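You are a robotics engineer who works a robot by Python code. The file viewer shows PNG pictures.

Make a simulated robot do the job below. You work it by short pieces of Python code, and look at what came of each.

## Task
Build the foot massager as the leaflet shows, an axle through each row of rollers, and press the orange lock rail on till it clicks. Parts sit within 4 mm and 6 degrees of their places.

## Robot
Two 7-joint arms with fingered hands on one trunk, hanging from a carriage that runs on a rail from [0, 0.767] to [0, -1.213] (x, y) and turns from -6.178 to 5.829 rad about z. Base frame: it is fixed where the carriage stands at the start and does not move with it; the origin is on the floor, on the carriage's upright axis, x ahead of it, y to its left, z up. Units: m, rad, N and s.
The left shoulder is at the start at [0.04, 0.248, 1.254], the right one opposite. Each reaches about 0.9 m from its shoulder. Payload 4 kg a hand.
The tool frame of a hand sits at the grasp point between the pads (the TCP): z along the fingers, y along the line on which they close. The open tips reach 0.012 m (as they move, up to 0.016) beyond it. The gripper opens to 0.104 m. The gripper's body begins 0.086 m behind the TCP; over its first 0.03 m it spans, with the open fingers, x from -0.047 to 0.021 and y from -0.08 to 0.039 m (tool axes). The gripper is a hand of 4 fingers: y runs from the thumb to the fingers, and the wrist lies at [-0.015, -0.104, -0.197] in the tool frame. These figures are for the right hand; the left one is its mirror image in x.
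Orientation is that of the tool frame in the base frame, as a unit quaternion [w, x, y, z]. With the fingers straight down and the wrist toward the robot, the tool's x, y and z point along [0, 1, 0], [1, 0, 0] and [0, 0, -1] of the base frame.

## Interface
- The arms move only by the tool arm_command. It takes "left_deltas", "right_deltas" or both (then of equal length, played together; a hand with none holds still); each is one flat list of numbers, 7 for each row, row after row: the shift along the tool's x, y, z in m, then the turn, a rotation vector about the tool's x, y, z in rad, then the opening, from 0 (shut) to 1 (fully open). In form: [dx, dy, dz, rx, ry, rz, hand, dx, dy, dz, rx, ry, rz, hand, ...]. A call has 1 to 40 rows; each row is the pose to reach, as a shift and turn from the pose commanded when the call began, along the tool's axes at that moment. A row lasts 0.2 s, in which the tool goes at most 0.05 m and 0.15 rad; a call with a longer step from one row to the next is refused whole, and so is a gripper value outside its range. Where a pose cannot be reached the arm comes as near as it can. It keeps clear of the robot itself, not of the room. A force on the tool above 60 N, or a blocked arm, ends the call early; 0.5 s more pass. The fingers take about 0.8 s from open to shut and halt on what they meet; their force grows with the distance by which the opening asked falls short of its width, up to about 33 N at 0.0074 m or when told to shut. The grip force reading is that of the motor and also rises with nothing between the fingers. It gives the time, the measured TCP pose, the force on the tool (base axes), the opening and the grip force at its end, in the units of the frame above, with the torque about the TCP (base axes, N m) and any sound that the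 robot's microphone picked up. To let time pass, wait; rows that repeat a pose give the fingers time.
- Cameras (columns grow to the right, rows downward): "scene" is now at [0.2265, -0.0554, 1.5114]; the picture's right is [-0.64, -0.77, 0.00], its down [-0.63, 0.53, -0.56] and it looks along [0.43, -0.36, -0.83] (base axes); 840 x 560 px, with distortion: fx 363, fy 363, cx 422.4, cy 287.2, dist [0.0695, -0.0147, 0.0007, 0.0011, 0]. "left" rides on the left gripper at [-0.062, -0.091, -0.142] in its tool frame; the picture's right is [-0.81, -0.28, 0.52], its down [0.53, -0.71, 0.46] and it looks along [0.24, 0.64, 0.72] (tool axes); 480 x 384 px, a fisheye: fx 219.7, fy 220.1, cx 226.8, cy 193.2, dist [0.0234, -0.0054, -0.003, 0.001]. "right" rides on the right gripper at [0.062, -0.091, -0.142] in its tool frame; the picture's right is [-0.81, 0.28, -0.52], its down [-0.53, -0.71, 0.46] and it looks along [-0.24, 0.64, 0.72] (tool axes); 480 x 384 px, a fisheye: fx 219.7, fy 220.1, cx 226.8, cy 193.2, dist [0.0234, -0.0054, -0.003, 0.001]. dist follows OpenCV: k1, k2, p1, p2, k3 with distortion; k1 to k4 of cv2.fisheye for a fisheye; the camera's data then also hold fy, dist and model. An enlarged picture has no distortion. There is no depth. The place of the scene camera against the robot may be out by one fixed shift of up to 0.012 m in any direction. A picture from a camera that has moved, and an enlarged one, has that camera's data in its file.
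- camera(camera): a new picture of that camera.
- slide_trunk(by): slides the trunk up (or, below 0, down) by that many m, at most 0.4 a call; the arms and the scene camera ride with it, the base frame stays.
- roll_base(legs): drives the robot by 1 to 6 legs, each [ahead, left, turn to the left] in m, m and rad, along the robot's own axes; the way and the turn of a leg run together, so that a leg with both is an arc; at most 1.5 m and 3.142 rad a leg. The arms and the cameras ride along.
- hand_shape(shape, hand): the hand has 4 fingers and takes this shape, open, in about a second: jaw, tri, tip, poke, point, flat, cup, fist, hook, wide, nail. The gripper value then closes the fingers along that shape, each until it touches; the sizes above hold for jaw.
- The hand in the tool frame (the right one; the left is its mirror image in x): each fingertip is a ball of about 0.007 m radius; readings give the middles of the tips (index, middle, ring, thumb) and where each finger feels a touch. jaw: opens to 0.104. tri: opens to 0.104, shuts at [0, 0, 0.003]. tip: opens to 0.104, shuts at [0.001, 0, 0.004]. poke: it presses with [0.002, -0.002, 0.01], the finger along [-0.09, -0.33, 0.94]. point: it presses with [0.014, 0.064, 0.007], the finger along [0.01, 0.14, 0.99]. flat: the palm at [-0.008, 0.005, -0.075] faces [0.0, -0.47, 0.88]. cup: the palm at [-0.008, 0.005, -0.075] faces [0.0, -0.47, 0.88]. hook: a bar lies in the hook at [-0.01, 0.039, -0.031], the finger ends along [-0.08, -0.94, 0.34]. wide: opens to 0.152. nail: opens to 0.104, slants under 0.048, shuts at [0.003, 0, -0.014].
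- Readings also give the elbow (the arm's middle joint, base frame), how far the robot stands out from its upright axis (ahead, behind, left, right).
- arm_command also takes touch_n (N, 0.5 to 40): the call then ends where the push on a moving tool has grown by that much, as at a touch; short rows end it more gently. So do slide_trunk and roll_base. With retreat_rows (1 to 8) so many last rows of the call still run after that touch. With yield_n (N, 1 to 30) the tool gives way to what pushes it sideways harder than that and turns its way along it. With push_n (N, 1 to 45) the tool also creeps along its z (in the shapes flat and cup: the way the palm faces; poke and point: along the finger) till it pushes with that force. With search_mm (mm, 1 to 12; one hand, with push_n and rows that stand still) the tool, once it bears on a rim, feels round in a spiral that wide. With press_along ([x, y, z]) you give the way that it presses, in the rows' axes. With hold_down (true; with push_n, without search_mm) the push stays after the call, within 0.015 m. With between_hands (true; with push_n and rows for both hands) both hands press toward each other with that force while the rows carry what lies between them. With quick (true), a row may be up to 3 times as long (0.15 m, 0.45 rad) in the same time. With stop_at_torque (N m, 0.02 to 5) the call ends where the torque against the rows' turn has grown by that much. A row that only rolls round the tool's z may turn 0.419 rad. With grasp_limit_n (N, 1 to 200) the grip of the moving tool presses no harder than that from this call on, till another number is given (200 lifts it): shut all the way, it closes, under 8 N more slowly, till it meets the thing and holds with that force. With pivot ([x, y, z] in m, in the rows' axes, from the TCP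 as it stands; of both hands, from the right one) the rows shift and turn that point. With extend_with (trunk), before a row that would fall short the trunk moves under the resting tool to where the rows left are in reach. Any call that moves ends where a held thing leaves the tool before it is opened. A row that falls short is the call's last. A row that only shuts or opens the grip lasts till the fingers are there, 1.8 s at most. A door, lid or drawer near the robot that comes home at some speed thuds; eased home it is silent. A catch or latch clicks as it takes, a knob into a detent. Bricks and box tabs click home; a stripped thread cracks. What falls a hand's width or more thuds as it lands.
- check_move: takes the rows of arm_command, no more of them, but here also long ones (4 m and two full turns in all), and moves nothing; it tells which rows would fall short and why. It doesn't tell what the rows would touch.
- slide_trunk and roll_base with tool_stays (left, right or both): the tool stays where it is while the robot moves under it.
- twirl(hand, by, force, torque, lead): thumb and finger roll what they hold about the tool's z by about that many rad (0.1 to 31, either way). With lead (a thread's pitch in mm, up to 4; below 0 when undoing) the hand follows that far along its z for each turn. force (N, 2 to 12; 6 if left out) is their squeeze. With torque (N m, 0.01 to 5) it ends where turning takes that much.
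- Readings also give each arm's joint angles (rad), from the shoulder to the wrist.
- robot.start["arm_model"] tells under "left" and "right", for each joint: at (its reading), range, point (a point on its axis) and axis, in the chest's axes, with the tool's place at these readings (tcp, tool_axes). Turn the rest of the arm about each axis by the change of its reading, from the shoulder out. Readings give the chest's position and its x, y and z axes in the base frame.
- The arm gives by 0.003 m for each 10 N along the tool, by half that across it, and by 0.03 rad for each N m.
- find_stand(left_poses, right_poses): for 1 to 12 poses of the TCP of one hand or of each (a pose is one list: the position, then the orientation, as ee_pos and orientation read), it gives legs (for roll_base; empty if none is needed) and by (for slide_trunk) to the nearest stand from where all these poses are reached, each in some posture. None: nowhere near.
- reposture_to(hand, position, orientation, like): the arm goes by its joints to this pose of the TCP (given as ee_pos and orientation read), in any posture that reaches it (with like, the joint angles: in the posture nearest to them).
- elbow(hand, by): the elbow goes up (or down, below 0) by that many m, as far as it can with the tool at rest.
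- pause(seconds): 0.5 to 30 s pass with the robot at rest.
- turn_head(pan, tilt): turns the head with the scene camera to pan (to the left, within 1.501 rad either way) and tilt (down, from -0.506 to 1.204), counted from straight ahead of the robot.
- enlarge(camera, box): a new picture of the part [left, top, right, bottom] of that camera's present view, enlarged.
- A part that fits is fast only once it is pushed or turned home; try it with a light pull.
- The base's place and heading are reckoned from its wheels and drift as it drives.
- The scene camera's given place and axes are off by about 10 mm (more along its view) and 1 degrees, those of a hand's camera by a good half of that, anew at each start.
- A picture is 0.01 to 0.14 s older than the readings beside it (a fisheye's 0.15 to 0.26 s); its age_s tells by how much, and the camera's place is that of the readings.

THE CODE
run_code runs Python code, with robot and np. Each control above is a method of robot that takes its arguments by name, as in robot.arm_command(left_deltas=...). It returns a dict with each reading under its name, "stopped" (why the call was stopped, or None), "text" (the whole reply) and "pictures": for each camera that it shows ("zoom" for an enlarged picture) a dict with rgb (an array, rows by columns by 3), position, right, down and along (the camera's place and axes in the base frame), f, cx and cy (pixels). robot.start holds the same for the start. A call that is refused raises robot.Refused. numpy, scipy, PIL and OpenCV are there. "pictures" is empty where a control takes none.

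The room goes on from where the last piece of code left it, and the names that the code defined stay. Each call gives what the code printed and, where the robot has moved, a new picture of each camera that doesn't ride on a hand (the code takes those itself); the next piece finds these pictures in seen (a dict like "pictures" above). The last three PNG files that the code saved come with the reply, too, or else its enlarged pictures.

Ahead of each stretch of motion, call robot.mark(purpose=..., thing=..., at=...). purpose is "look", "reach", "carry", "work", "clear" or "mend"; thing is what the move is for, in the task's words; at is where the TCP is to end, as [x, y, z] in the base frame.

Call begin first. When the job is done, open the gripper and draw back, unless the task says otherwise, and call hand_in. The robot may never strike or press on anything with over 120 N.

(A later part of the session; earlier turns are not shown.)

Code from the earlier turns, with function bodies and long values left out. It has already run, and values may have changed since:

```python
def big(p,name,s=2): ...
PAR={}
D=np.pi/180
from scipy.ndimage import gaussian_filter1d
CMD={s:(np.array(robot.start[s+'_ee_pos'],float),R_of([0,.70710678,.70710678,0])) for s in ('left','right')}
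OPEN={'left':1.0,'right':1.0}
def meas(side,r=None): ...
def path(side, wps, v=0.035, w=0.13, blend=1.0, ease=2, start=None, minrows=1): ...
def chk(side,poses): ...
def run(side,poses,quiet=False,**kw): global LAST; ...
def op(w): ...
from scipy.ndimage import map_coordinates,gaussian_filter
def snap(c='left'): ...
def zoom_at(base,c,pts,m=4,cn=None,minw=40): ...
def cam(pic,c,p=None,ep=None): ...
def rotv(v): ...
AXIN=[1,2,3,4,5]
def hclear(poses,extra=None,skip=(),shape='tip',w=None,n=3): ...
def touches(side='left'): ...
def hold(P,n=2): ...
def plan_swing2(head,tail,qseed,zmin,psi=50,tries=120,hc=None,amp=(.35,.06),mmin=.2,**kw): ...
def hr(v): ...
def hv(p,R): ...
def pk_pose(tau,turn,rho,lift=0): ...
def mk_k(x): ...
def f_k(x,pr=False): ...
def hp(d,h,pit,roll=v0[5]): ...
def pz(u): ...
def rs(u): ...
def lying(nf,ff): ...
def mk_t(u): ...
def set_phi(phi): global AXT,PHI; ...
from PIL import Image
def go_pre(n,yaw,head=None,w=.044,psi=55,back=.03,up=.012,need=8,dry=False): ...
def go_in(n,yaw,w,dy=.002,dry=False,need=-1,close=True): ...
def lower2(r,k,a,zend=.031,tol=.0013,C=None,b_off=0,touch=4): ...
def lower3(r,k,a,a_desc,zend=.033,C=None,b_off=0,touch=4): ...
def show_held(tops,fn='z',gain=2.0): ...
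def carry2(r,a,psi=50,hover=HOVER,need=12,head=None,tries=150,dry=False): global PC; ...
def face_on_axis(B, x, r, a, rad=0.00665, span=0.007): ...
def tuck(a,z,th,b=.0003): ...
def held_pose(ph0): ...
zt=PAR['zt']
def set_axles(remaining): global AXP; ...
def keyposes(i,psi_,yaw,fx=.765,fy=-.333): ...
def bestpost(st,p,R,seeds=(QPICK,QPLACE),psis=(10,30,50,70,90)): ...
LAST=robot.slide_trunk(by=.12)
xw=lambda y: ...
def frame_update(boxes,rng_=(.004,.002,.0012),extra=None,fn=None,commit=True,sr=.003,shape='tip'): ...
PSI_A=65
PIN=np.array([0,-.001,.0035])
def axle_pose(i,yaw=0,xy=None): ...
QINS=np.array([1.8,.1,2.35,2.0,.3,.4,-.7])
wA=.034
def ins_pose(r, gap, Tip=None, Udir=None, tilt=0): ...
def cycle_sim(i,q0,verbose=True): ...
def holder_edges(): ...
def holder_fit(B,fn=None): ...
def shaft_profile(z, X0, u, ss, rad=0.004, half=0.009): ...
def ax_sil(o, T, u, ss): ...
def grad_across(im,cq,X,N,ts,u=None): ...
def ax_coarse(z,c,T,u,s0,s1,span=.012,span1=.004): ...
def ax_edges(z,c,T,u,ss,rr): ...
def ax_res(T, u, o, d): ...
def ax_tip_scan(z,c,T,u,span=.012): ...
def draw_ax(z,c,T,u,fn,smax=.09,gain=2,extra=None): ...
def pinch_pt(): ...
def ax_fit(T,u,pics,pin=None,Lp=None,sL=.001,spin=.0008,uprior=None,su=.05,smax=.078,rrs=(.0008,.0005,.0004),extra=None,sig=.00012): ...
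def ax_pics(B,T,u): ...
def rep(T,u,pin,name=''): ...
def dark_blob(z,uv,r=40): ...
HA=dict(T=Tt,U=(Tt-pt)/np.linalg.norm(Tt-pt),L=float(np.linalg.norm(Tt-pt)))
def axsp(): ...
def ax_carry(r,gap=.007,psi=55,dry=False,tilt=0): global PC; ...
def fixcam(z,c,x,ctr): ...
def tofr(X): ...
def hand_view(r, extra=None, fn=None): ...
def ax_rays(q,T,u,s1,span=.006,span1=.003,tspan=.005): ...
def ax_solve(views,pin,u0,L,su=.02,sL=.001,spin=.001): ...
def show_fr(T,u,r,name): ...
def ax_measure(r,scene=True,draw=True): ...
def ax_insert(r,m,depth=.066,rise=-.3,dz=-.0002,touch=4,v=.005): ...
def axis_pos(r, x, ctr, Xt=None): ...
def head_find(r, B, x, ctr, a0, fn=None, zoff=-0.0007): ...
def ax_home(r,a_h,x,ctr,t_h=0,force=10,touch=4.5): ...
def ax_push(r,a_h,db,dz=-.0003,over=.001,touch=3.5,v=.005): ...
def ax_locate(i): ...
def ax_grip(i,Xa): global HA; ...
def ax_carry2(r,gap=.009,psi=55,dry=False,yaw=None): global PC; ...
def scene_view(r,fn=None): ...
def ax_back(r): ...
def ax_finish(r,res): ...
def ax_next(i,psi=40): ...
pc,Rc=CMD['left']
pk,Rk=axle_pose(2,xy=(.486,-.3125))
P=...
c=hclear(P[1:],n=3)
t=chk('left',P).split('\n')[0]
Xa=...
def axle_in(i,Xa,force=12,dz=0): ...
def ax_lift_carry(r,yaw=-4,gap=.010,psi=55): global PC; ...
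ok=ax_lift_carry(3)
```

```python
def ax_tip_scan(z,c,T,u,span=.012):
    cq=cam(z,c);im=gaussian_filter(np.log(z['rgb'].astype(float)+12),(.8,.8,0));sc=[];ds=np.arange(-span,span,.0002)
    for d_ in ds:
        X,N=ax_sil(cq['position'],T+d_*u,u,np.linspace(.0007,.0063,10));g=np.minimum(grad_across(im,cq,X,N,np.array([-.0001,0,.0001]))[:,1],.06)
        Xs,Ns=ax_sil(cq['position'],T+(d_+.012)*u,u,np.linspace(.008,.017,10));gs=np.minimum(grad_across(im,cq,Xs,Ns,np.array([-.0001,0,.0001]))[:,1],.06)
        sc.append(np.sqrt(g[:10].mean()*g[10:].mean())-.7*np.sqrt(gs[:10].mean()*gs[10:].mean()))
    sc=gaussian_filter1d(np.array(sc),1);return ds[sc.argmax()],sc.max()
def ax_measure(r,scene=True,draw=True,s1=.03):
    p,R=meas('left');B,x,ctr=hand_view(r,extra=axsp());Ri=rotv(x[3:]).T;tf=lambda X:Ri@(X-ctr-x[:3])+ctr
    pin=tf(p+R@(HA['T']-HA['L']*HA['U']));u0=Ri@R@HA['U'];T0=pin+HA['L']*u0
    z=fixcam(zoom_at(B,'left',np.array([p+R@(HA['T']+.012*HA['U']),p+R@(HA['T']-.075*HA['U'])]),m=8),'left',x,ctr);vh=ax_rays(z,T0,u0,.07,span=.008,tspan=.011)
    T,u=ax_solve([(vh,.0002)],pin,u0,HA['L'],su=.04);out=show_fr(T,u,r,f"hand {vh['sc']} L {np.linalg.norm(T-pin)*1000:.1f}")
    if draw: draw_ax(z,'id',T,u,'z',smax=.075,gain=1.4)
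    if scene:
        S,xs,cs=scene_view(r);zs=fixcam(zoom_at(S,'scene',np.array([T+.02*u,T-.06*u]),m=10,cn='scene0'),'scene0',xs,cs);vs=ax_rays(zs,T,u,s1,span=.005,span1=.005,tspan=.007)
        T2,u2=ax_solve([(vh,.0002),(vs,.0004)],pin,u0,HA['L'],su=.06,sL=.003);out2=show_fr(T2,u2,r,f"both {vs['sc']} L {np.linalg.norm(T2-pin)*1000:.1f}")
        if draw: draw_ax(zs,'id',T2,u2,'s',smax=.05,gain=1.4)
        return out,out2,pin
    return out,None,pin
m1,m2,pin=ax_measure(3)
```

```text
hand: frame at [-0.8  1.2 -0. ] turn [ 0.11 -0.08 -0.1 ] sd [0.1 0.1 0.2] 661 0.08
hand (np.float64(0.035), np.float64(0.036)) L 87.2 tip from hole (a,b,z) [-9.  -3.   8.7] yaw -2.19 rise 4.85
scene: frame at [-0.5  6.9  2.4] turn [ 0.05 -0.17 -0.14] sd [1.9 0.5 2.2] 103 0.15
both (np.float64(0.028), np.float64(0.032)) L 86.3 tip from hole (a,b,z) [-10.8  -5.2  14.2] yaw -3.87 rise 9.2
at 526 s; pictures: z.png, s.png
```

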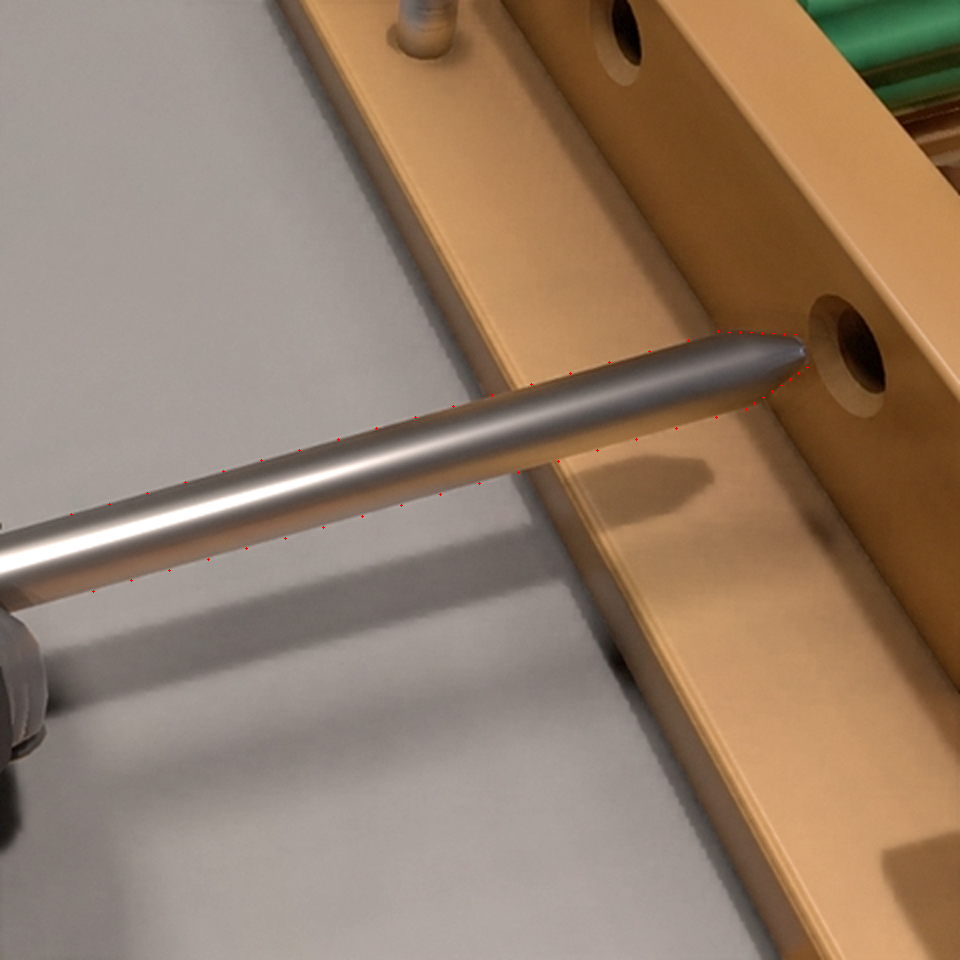

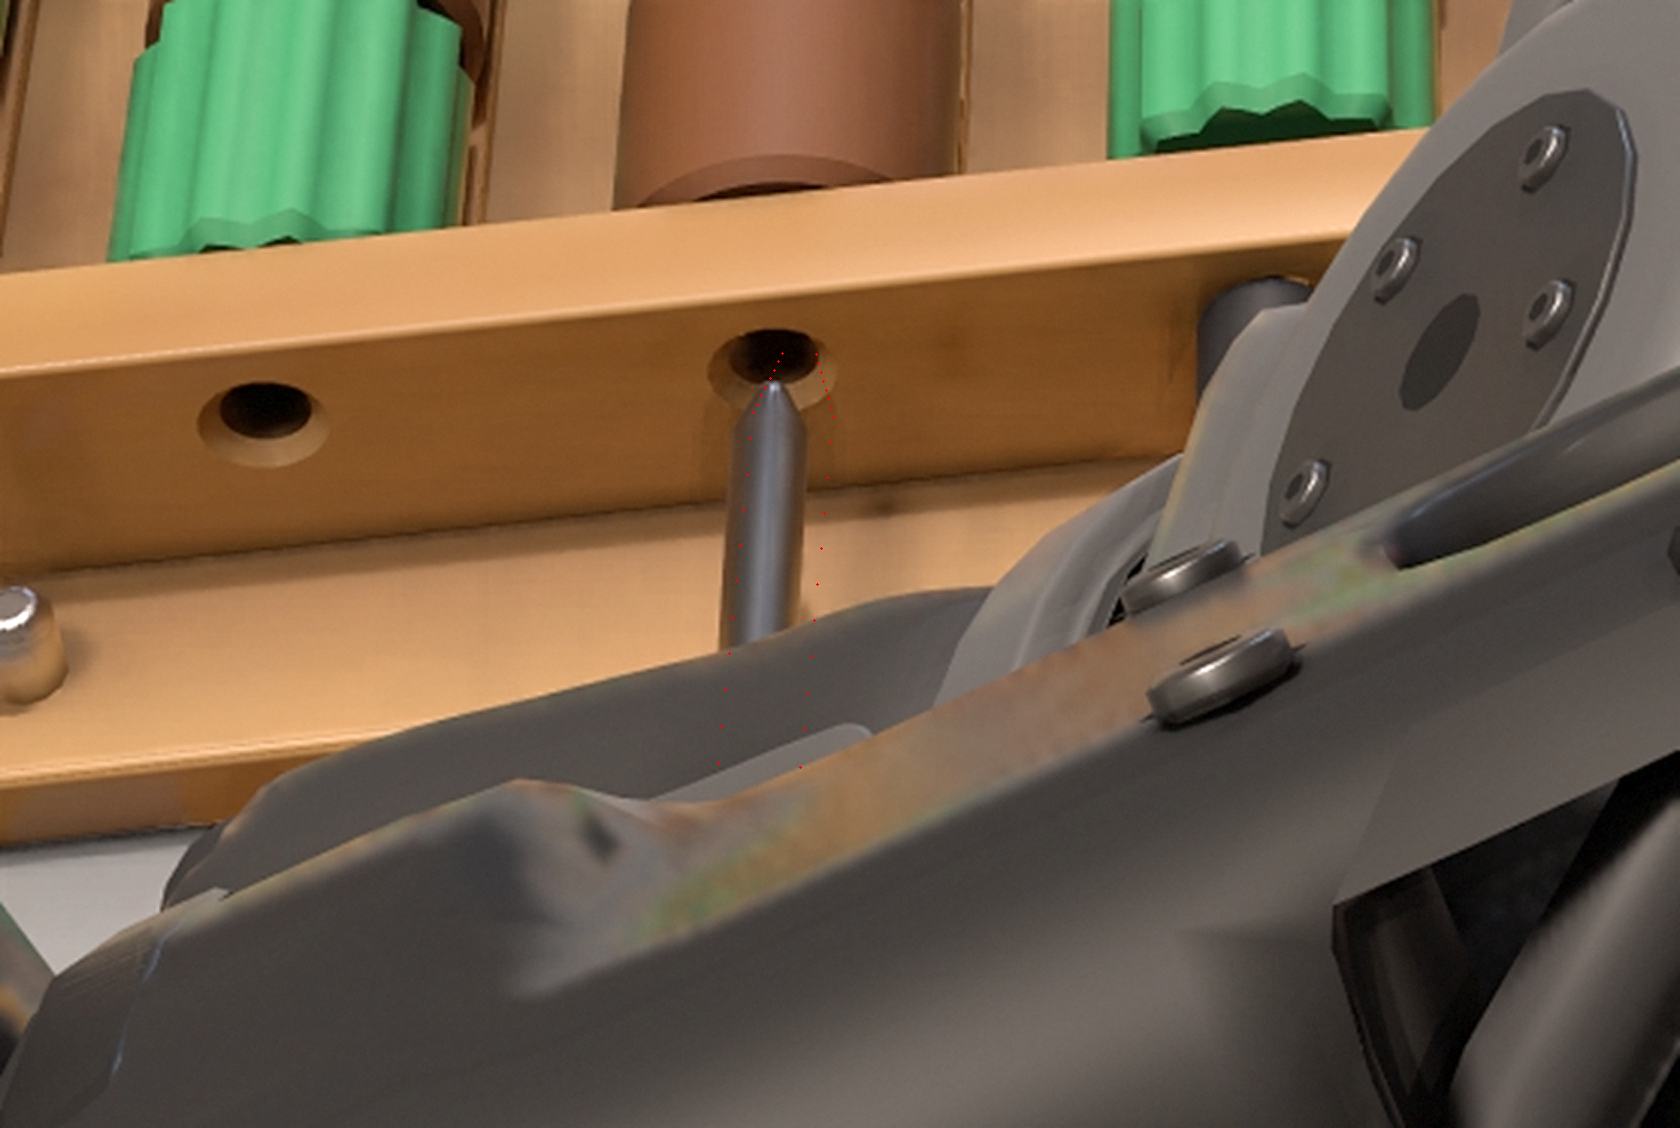

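```python
import inspect
r=3
p,R=meas('left');B,x,ctr=hand_view(r,extra=axsp());Ri=rotv(x[3:]).T;tf=lambda X:Ri@(X-ctr-x[:3])+ctr
pin=tf(p+R@(HA['T']-HA['L']*HA['U']));u0=Ri@R@HA['U'];T0=pin+HA['L']*u0
print('pin',(tofr(pin)-[-PAR['G']-PAR['Tn'],0,PAR['Hh']])*1000)
z=fixcam(zoom_at(B,'left',np.array([p+R@(HA['T']+.012*HA['U']),p+R@(HA['T']-.075*HA['U'])]),m=8),'left',x,ctr);vh=ax_rays(z,T0,u0,.07,span=.008,tspan=.011)
T,u=ax_solve([(vh,.0002)],pin,u0,HA['L'],su=.04);show_fr(T,u,r,'hand')
S,xs,cs=scene_view(r);zs=fixcam(zoom_at(S,'scene',np.array([T+.025*u,T-.06*u]),m=10,cn='scene0'),'scene0',xs,cs)
Image.fromarray(np.clip(255*(zs['rgb']/255.*1.4)**.8,0,255).astype(np.uint8)).resize((zs['rgb'].shape[1]*2,zs['rgb'].shape[0]*2),Image.LANCZOS).save('s0.png')
for Lx in (.086,.089,.092):
    Tg,ug=ax_solve([(vh,.0002)],pin,u0,Lx,su=.1,sL=.0003,spin=.0005);show_fr(Tg,ug,r,f'L{Lx}')
Tg,ug=ax_solve([(vh,.0002)],pin,u0,.089,su=.1,sL=.0003,spin=.0005)
vs=ax_rays(zs,Tg,ug,.03,span=.002,span1=.002,tspan=.003)
T2,u2=ax_solve([(vh,.0002),(vs,.0004)],pin,u0,.088,su=.06,sL=.003);m2=show_fr(T2,u2,r,f"both {vs['sc']} L {np.linalg.norm(T2-pin)*1000:.1f}")
draw_ax(zs,'id',T2,u2,'s',smax=.05,gain=1.4);draw_ax(z,'id',T2,u2,'z',smax=.075,gain=1.4)
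```

```text
hand: frame at [-0.8  1.1 -0. ] turn [ 0.12 -0.08 -0.1 ] sd [0.1 0.1 0.2] 659 0.08
pin [-95.803616    -0.42460136   0.19509352]
hand tip from hole (a,b,z) [-9.  -3.   8.7] yaw -2.2 rise 4.85
scene: frame at [-0.5  6.9  2.4] turn [ 0.06 -0.17 -0.15] sd [1.9 0.5 2.2] 101 0.15
L0.086 tip from hole (a,b,z) [-10.6  -4.6  11.6] yaw -3.3 rise 7.32
L0.089 tip from hole (a,b,z) [-6.9 -0.9  5.2] yaw -0.79 rise 2.96
L0.092 tip from hole (a,b,z) [-3.8  2.2 -0.2] yaw 1.18 rise -0.48
both (np.float64(0.025), np.float64(0.025)) L 88.7 tip from hole (a,b,z) [-7.3 -1.4  6. ] yaw -1.04 rise 3.08
at 526 s; pictures: s0.png, s.png, z.png
```

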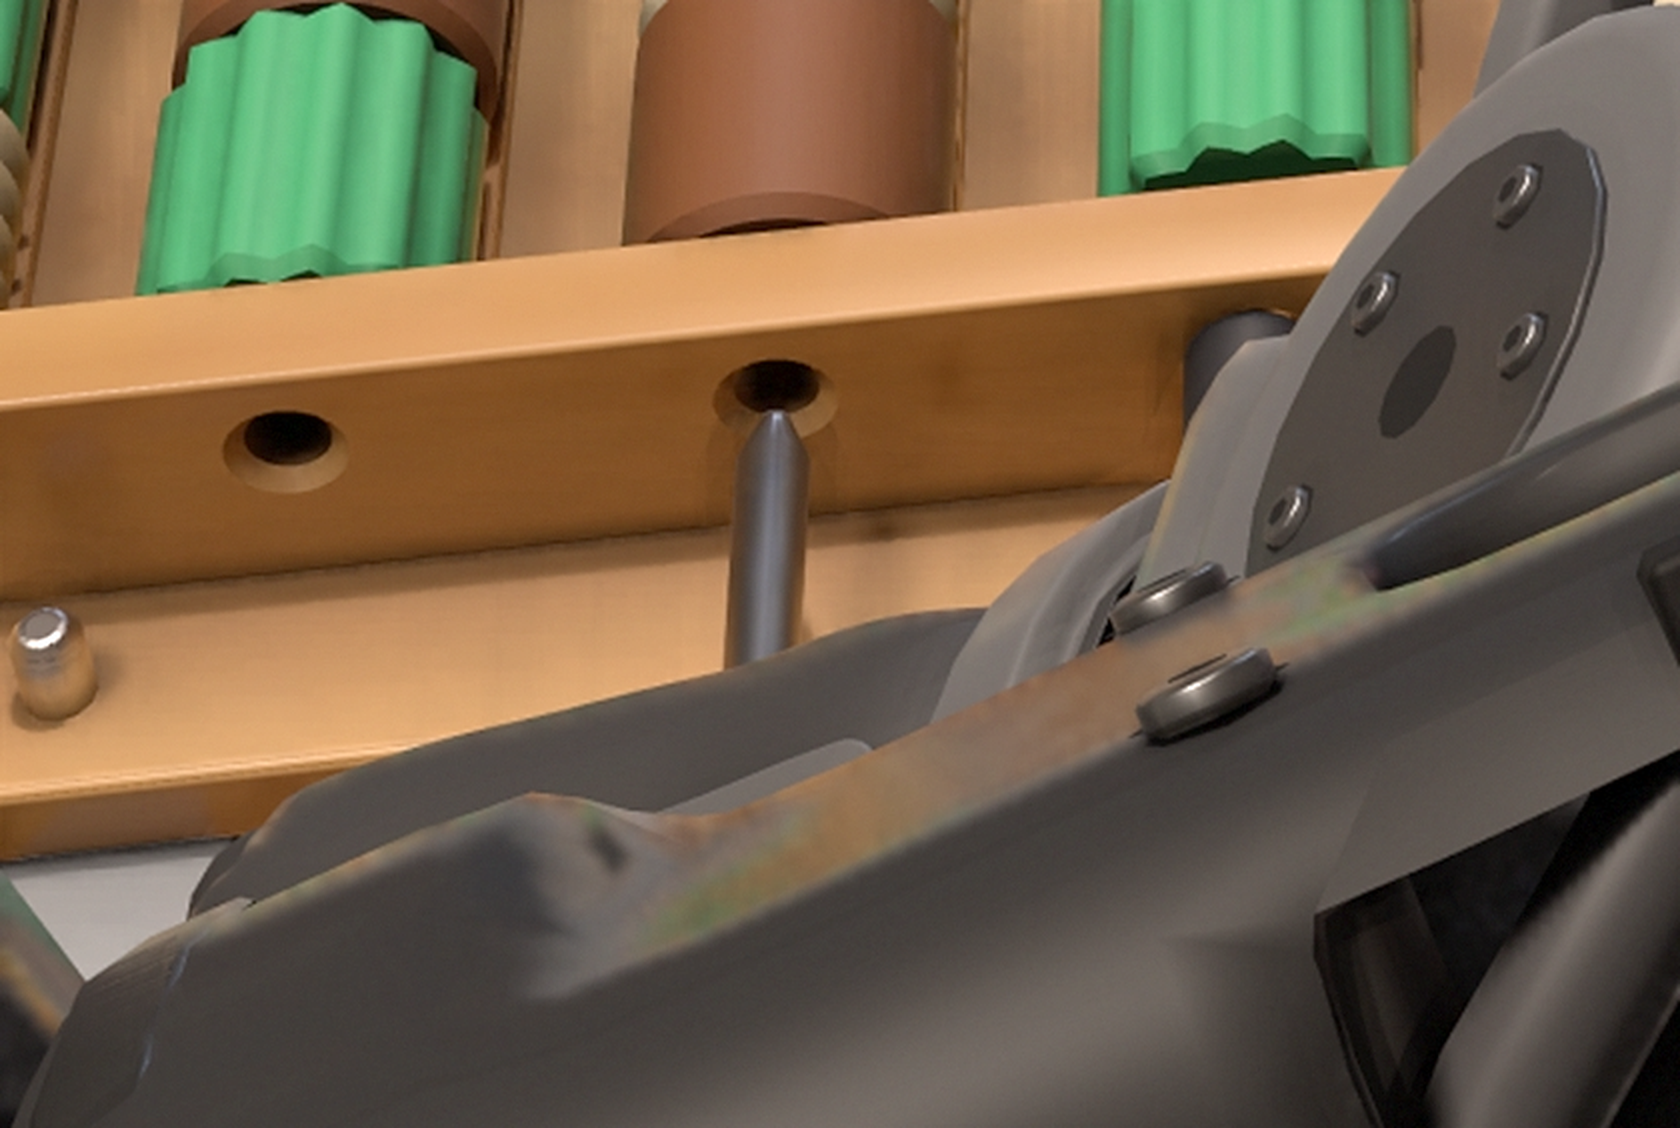

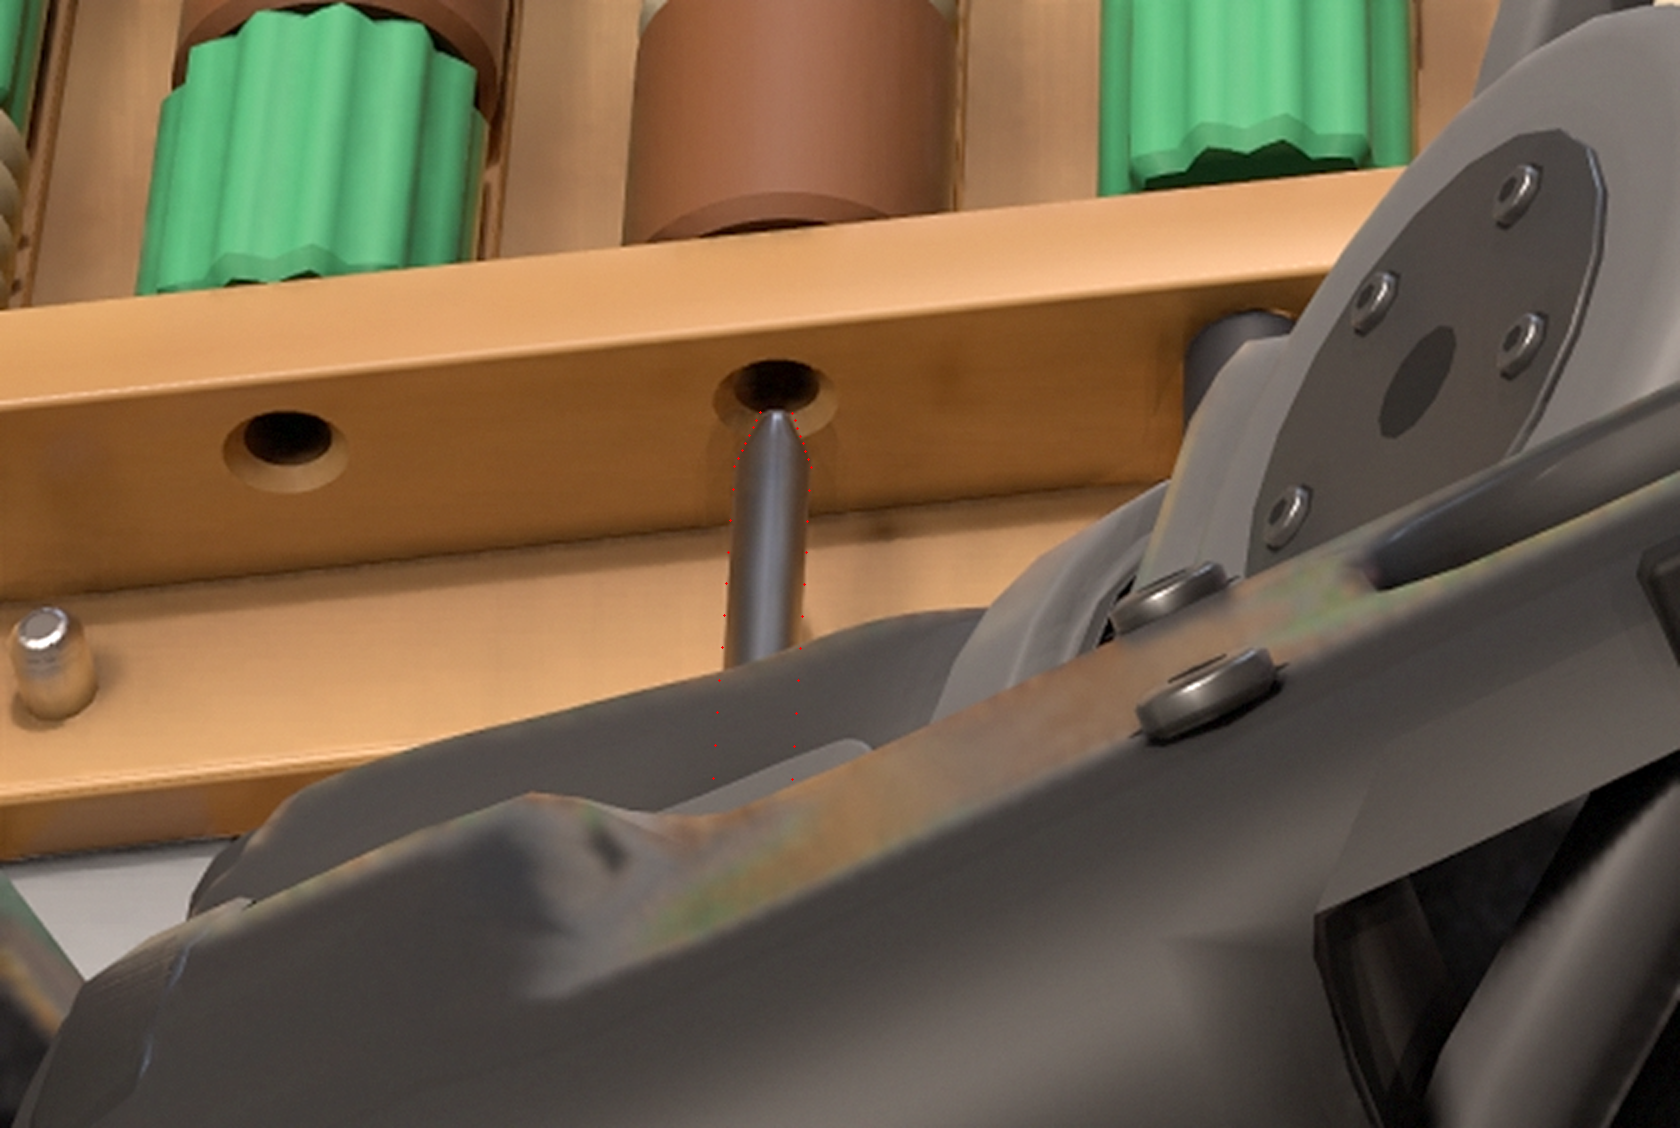

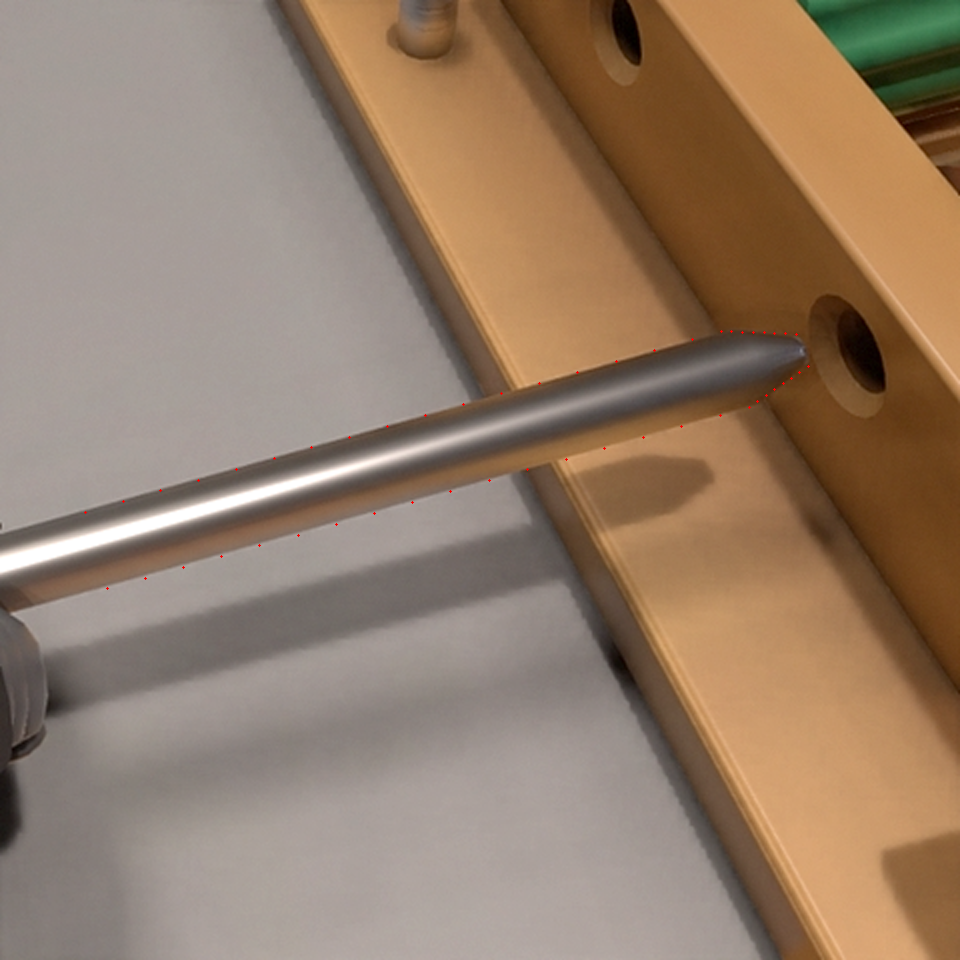

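```python
ptl=HA['T']-HA['L']*HA['U'];HA['L']=.0887;HA['U']=R.T@Ri.T@u2;HA['T']=ptl+HA['L']*HA['U'];print(HA)
ok=ax_insert(3,m2,depth=.078);print(ok)
B=snap();big(B,'l')
```

```text
{'T': array([-0.08427433, -0.00777934,  0.03339165]), 'U': array([-0.93093943, -0.0854492 ,  0.3550355 ]), 'L': 0.0887}
t531.4 stop=None pos=[ 0.6805 -0.3194  0.7846] err=[-1.2  0.9  1.5] rerr=[-0.2 -0.1 -0.1] F=[-2.5, -0.4, -2.9] w=0.0038 g=11.6 q=[1.752, 0.351, 2.206, 1.955, 0.637, 0.367, -1.199] el=[0.3922, -0.5875, 1.1939] chest=[-0.0014, -0.2632, 1.1573]
    ['left_touch: [[-0.0035, 0.0032, 0.0022], -, -, [-0.0021, -0.0036, 0.002]]', "left joints allow a turn about the tool's z of: [5.934, -4.189]"]
[-1.85, 0.0, -3.3] [0.01, 0.02, 0.03] [[-0.0028, 0.0075, 0.0037], [0.0079, -0.0013, -0.0589], [0.0248, -0.0036, -0.0653], [-0.0017, -0.0092, 0.0014]]
True
at 531 s; pictures: scene, l.png
```

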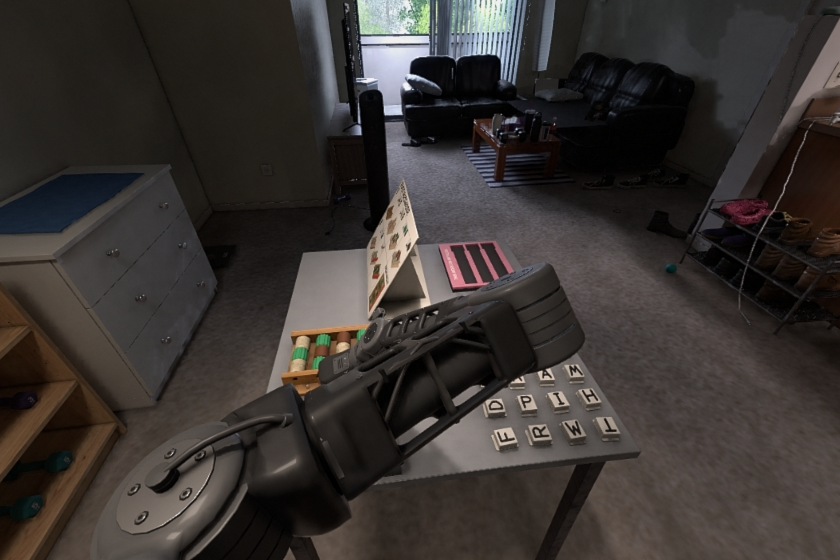

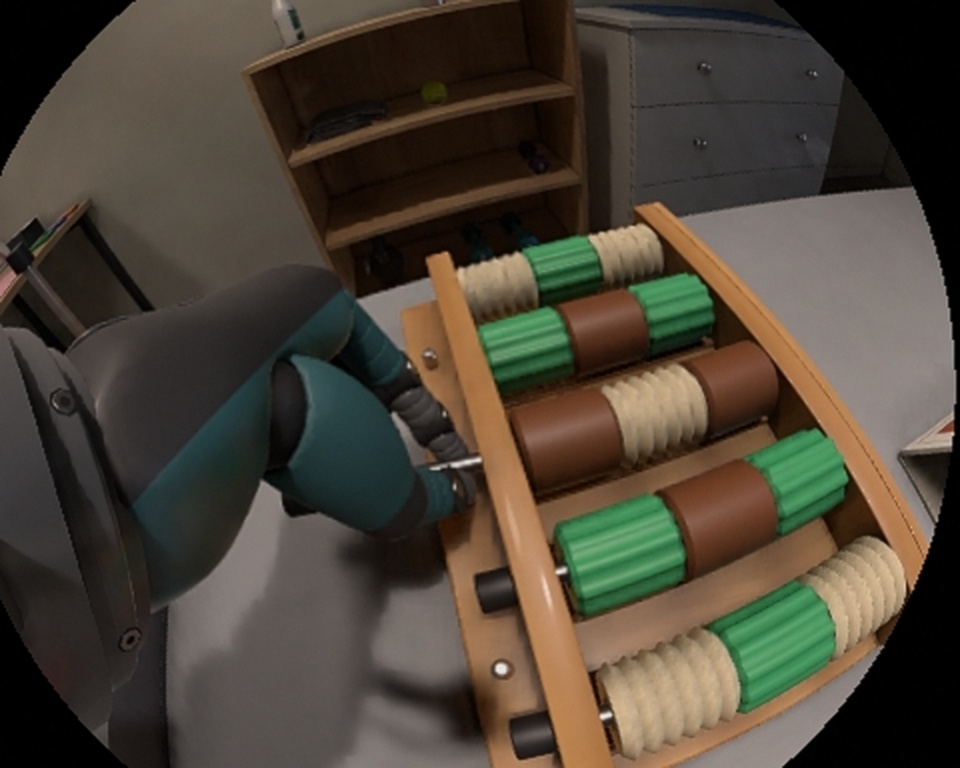

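```python
res=ax_back(3)
```

```text
hand: frame at [0.3 0.6 1.2] turn [ 0.02  0.04 -0.17] sd [0.1 0.2 0.3] 593 0.07
pinch [-10.7   0.2  -0.8] depth 78.0
t534.2 stop=None pos=[ 0.6126 -0.3201  0.786 ] err=[-2.6 -0.   1.7] rerr=[-0.2 -0.3 -0.2] F=[0.3, -0.4, 0.5] w=0.0306 g=0.1 q=[1.815, 0.236, 2.281, 2.159, 0.668, 0.262, -1.162] el=[0.3558, -0.6053, 1.2129] chest=[-0.0009, -0.2632, 1.1573]
    ["left joints allow a turn about the tool's z of: [6.109, -4.189]"]
hand: frame at [-1.3  0.4 -0.6] turn [-0.03 -0.15 -0.09] sd [0.1 0.2 0.2] 656 0.07
head underside at -69.3 across 0.5 score 0.43
pinch [-78.3  -0.8   1.1]
at 534 s; pictures: scene, l.png, z.png
```

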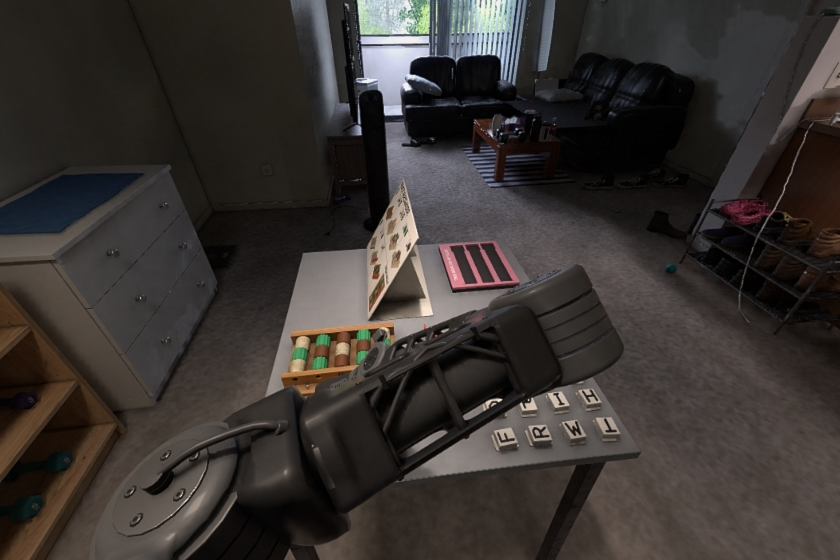

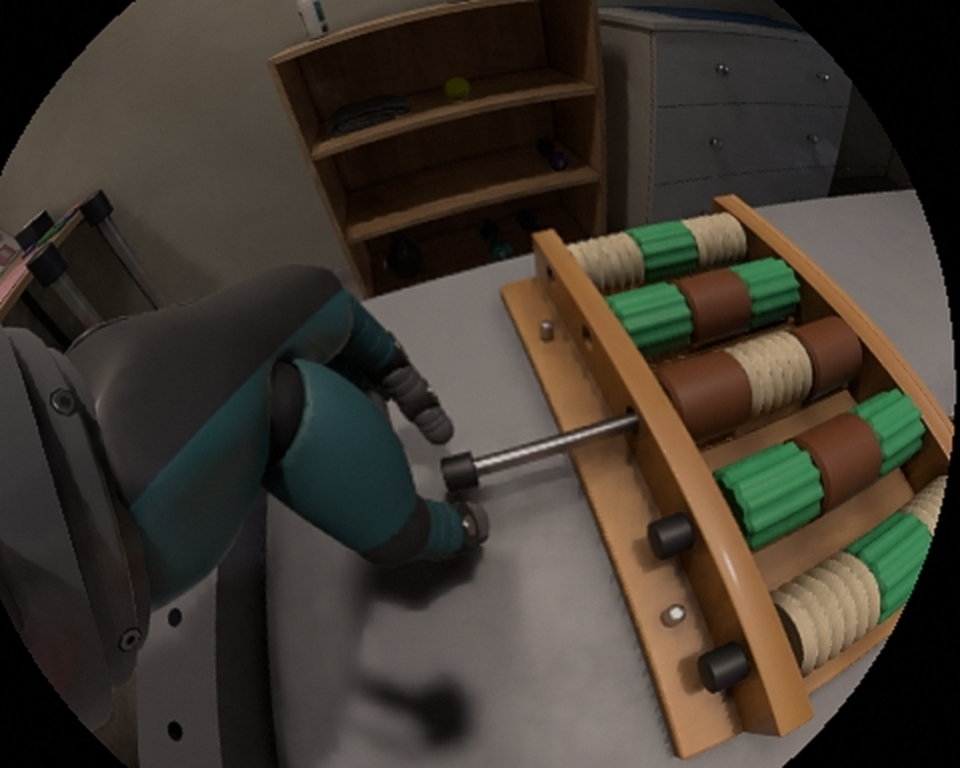

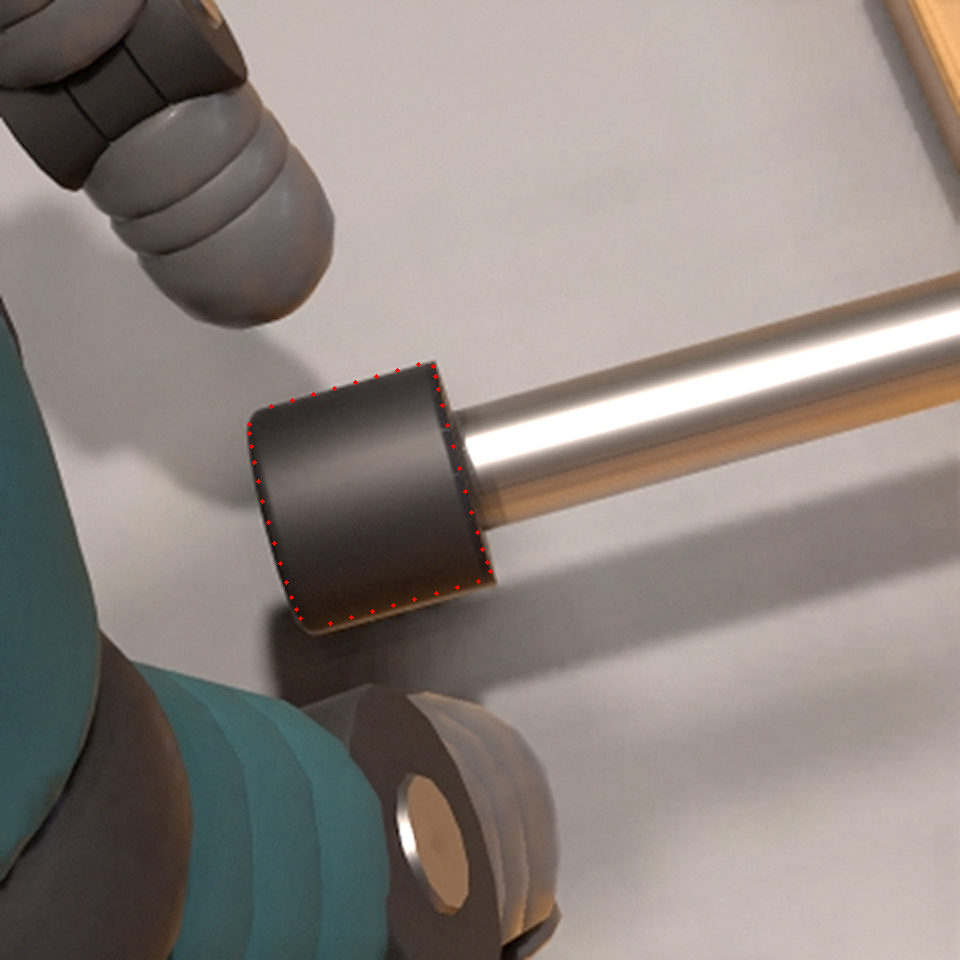

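```python
out=ax_finish(3,res)
```

```text
adjust [ 1.   1.  -1.6]
t536.3 stop=None pos=[ 0.6149 -0.3199  0.7843] err=[-1.3 -0.8  1.5] rerr=[-0.2 -0.2 -0.1] F=[0.8, 0.1, 0.1] w=0.014 g=9.7 q=[1.812, 0.243, 2.283, 2.154, 0.668, 0.26, -1.164] el=[0.3575, -0.6021, 1.2131] chest=[-0.001, -0.2632, 1.1573]
    ['left_touch: [[-0.0013, 0.0074, 0.0031], -, -, [-0.0011, -0.0066, 0.0026]]', "left joints allow a turn about the tool's z of: [6.109, -4.189]"]
[[-0.0003, 0.0128, 0.0036], [0.0082, -0.0042, -0.0539], [0.025, -0.0064, -0.062], [0.0007, -0.0129, 0.0019]]
hand: frame at [-1.3  1.3  0.6] turn [ 0.1  -0.12 -0.05] sd [0.1 0.2 0.2] 649 0.08
head underside at -69.2 across 2.0 score 0.26
pinch [-76.   -0.1  -1.6]
!! odd grip
at 536 s; pictures: scene, z.png
```

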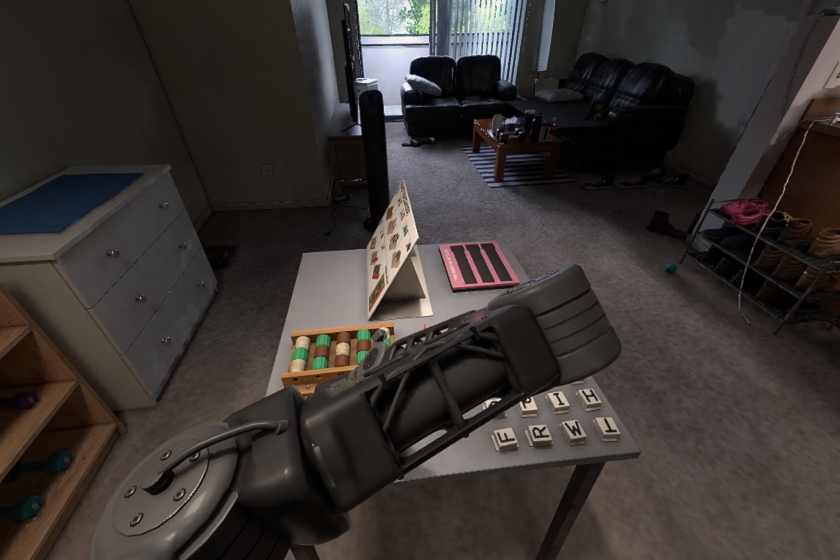

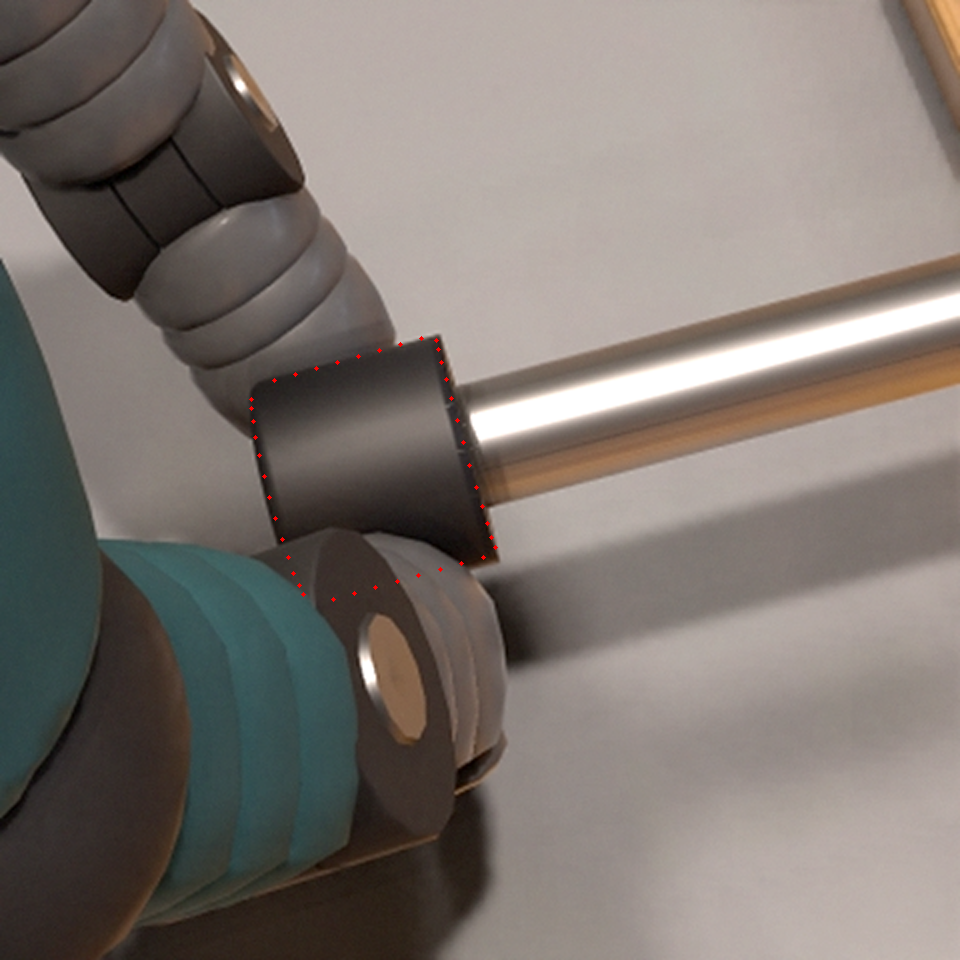

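```python
out=ax_push(3,-.0692,-.0004,dz=-.0006,touch=4.5)
```

```text
t540.0 stop=None pos=[ 0.6834 -0.3199  0.7841] err=[-3.  -1.   1.9] rerr=[-0.2 -0.1 -0.1] F=[-2.6, -2.2, 0.3] w=0.0139 g=10.7 q=[1.756, 0.365, 2.206, 1.944, 0.613, 0.367, -1.183] el=[0.3935, -0.5865, 1.1932] chest=[-0.0014, -0.2634, 1.1573]
    ['left_touch: [[-0.0009, 0.0066, 0.0027], -, -, [-0.0014, -0.0064, 0.003]]', "left joints allow a turn about the tool's z of: [5.934, -4.189]"]
[-2.59, -1.53, 0.3]
hand: frame at [-0.3  1.8  0.9] turn [ 0.09 -0.07 -0.06] sd [0.1 0.2 0.3] 478 0.08
pinch [-8.6 -1.4 -2.3]
at 540 s; pictures: scene, l.png, z.png
```

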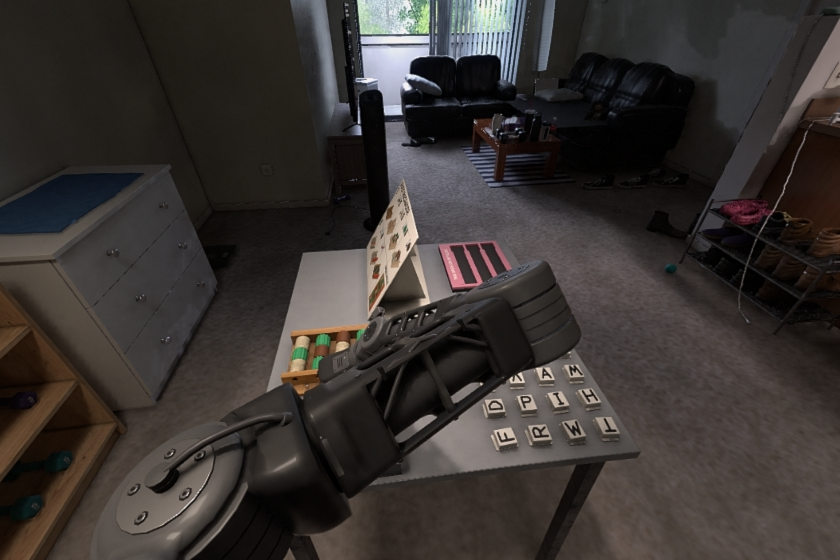

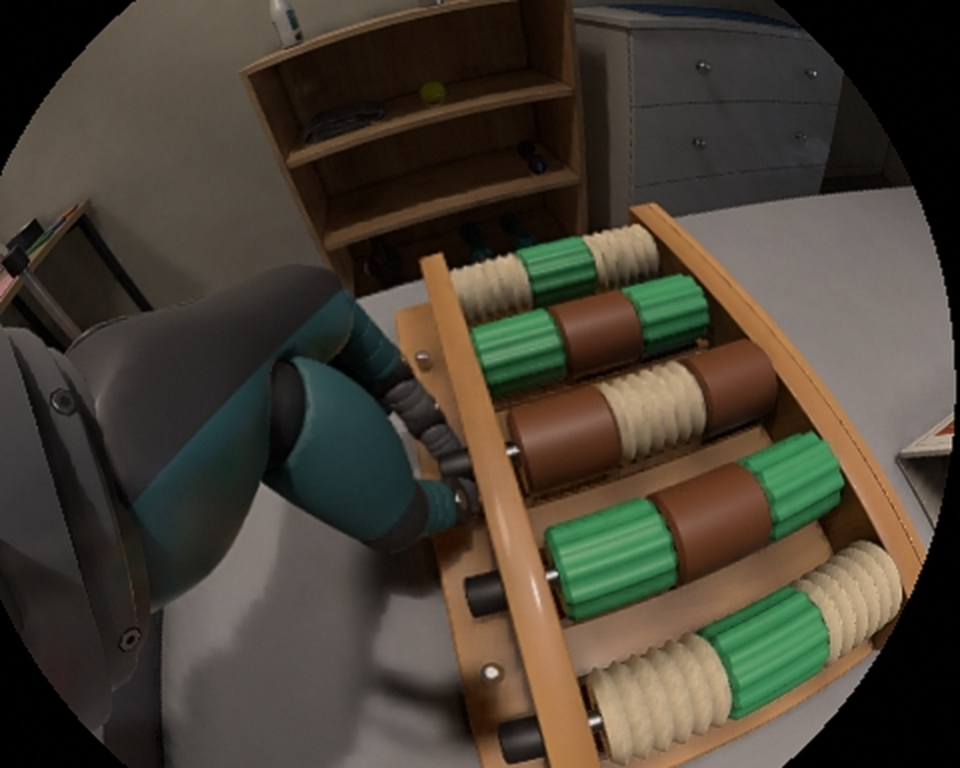

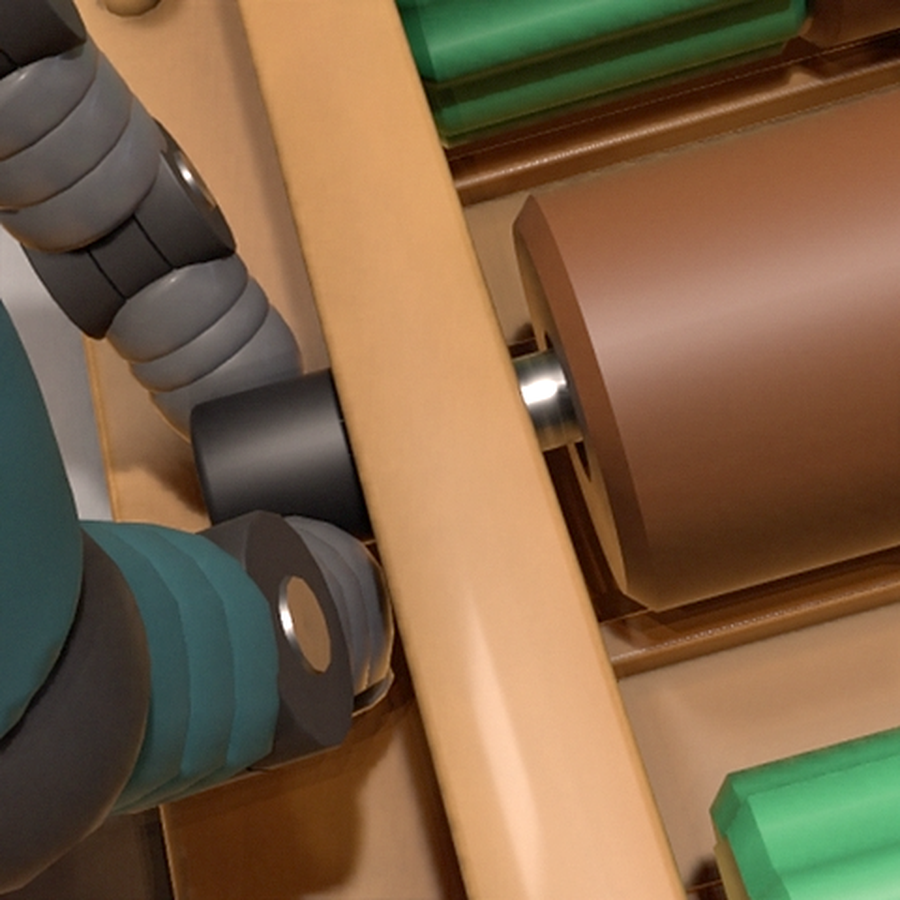

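```python
ok,B,x,ctr,l=out
for rr in (3,4,5):
    print(rr,head_find(rr,B,x,ctr,-.001,fn=f'h{rr}')[:2])
```

```text
head underside at -0.4 across 0.8 score 0.32
3 (np.float64(-0.00040000000000001585), np.float64(0.0008000000000000023))
head underside at -0.6 across 1.0 score 0.44
4 (np.float64(-0.0006000000000000152), np.float64(0.0010000000000000026))
head underside at -0.7 across 0.8 score 0.41
5 (np.float64(-0.0007000000000000151), np.float64(0.0008000000000000025))
at 540 s; pictures: h3.png, h4.png, h5.png
```

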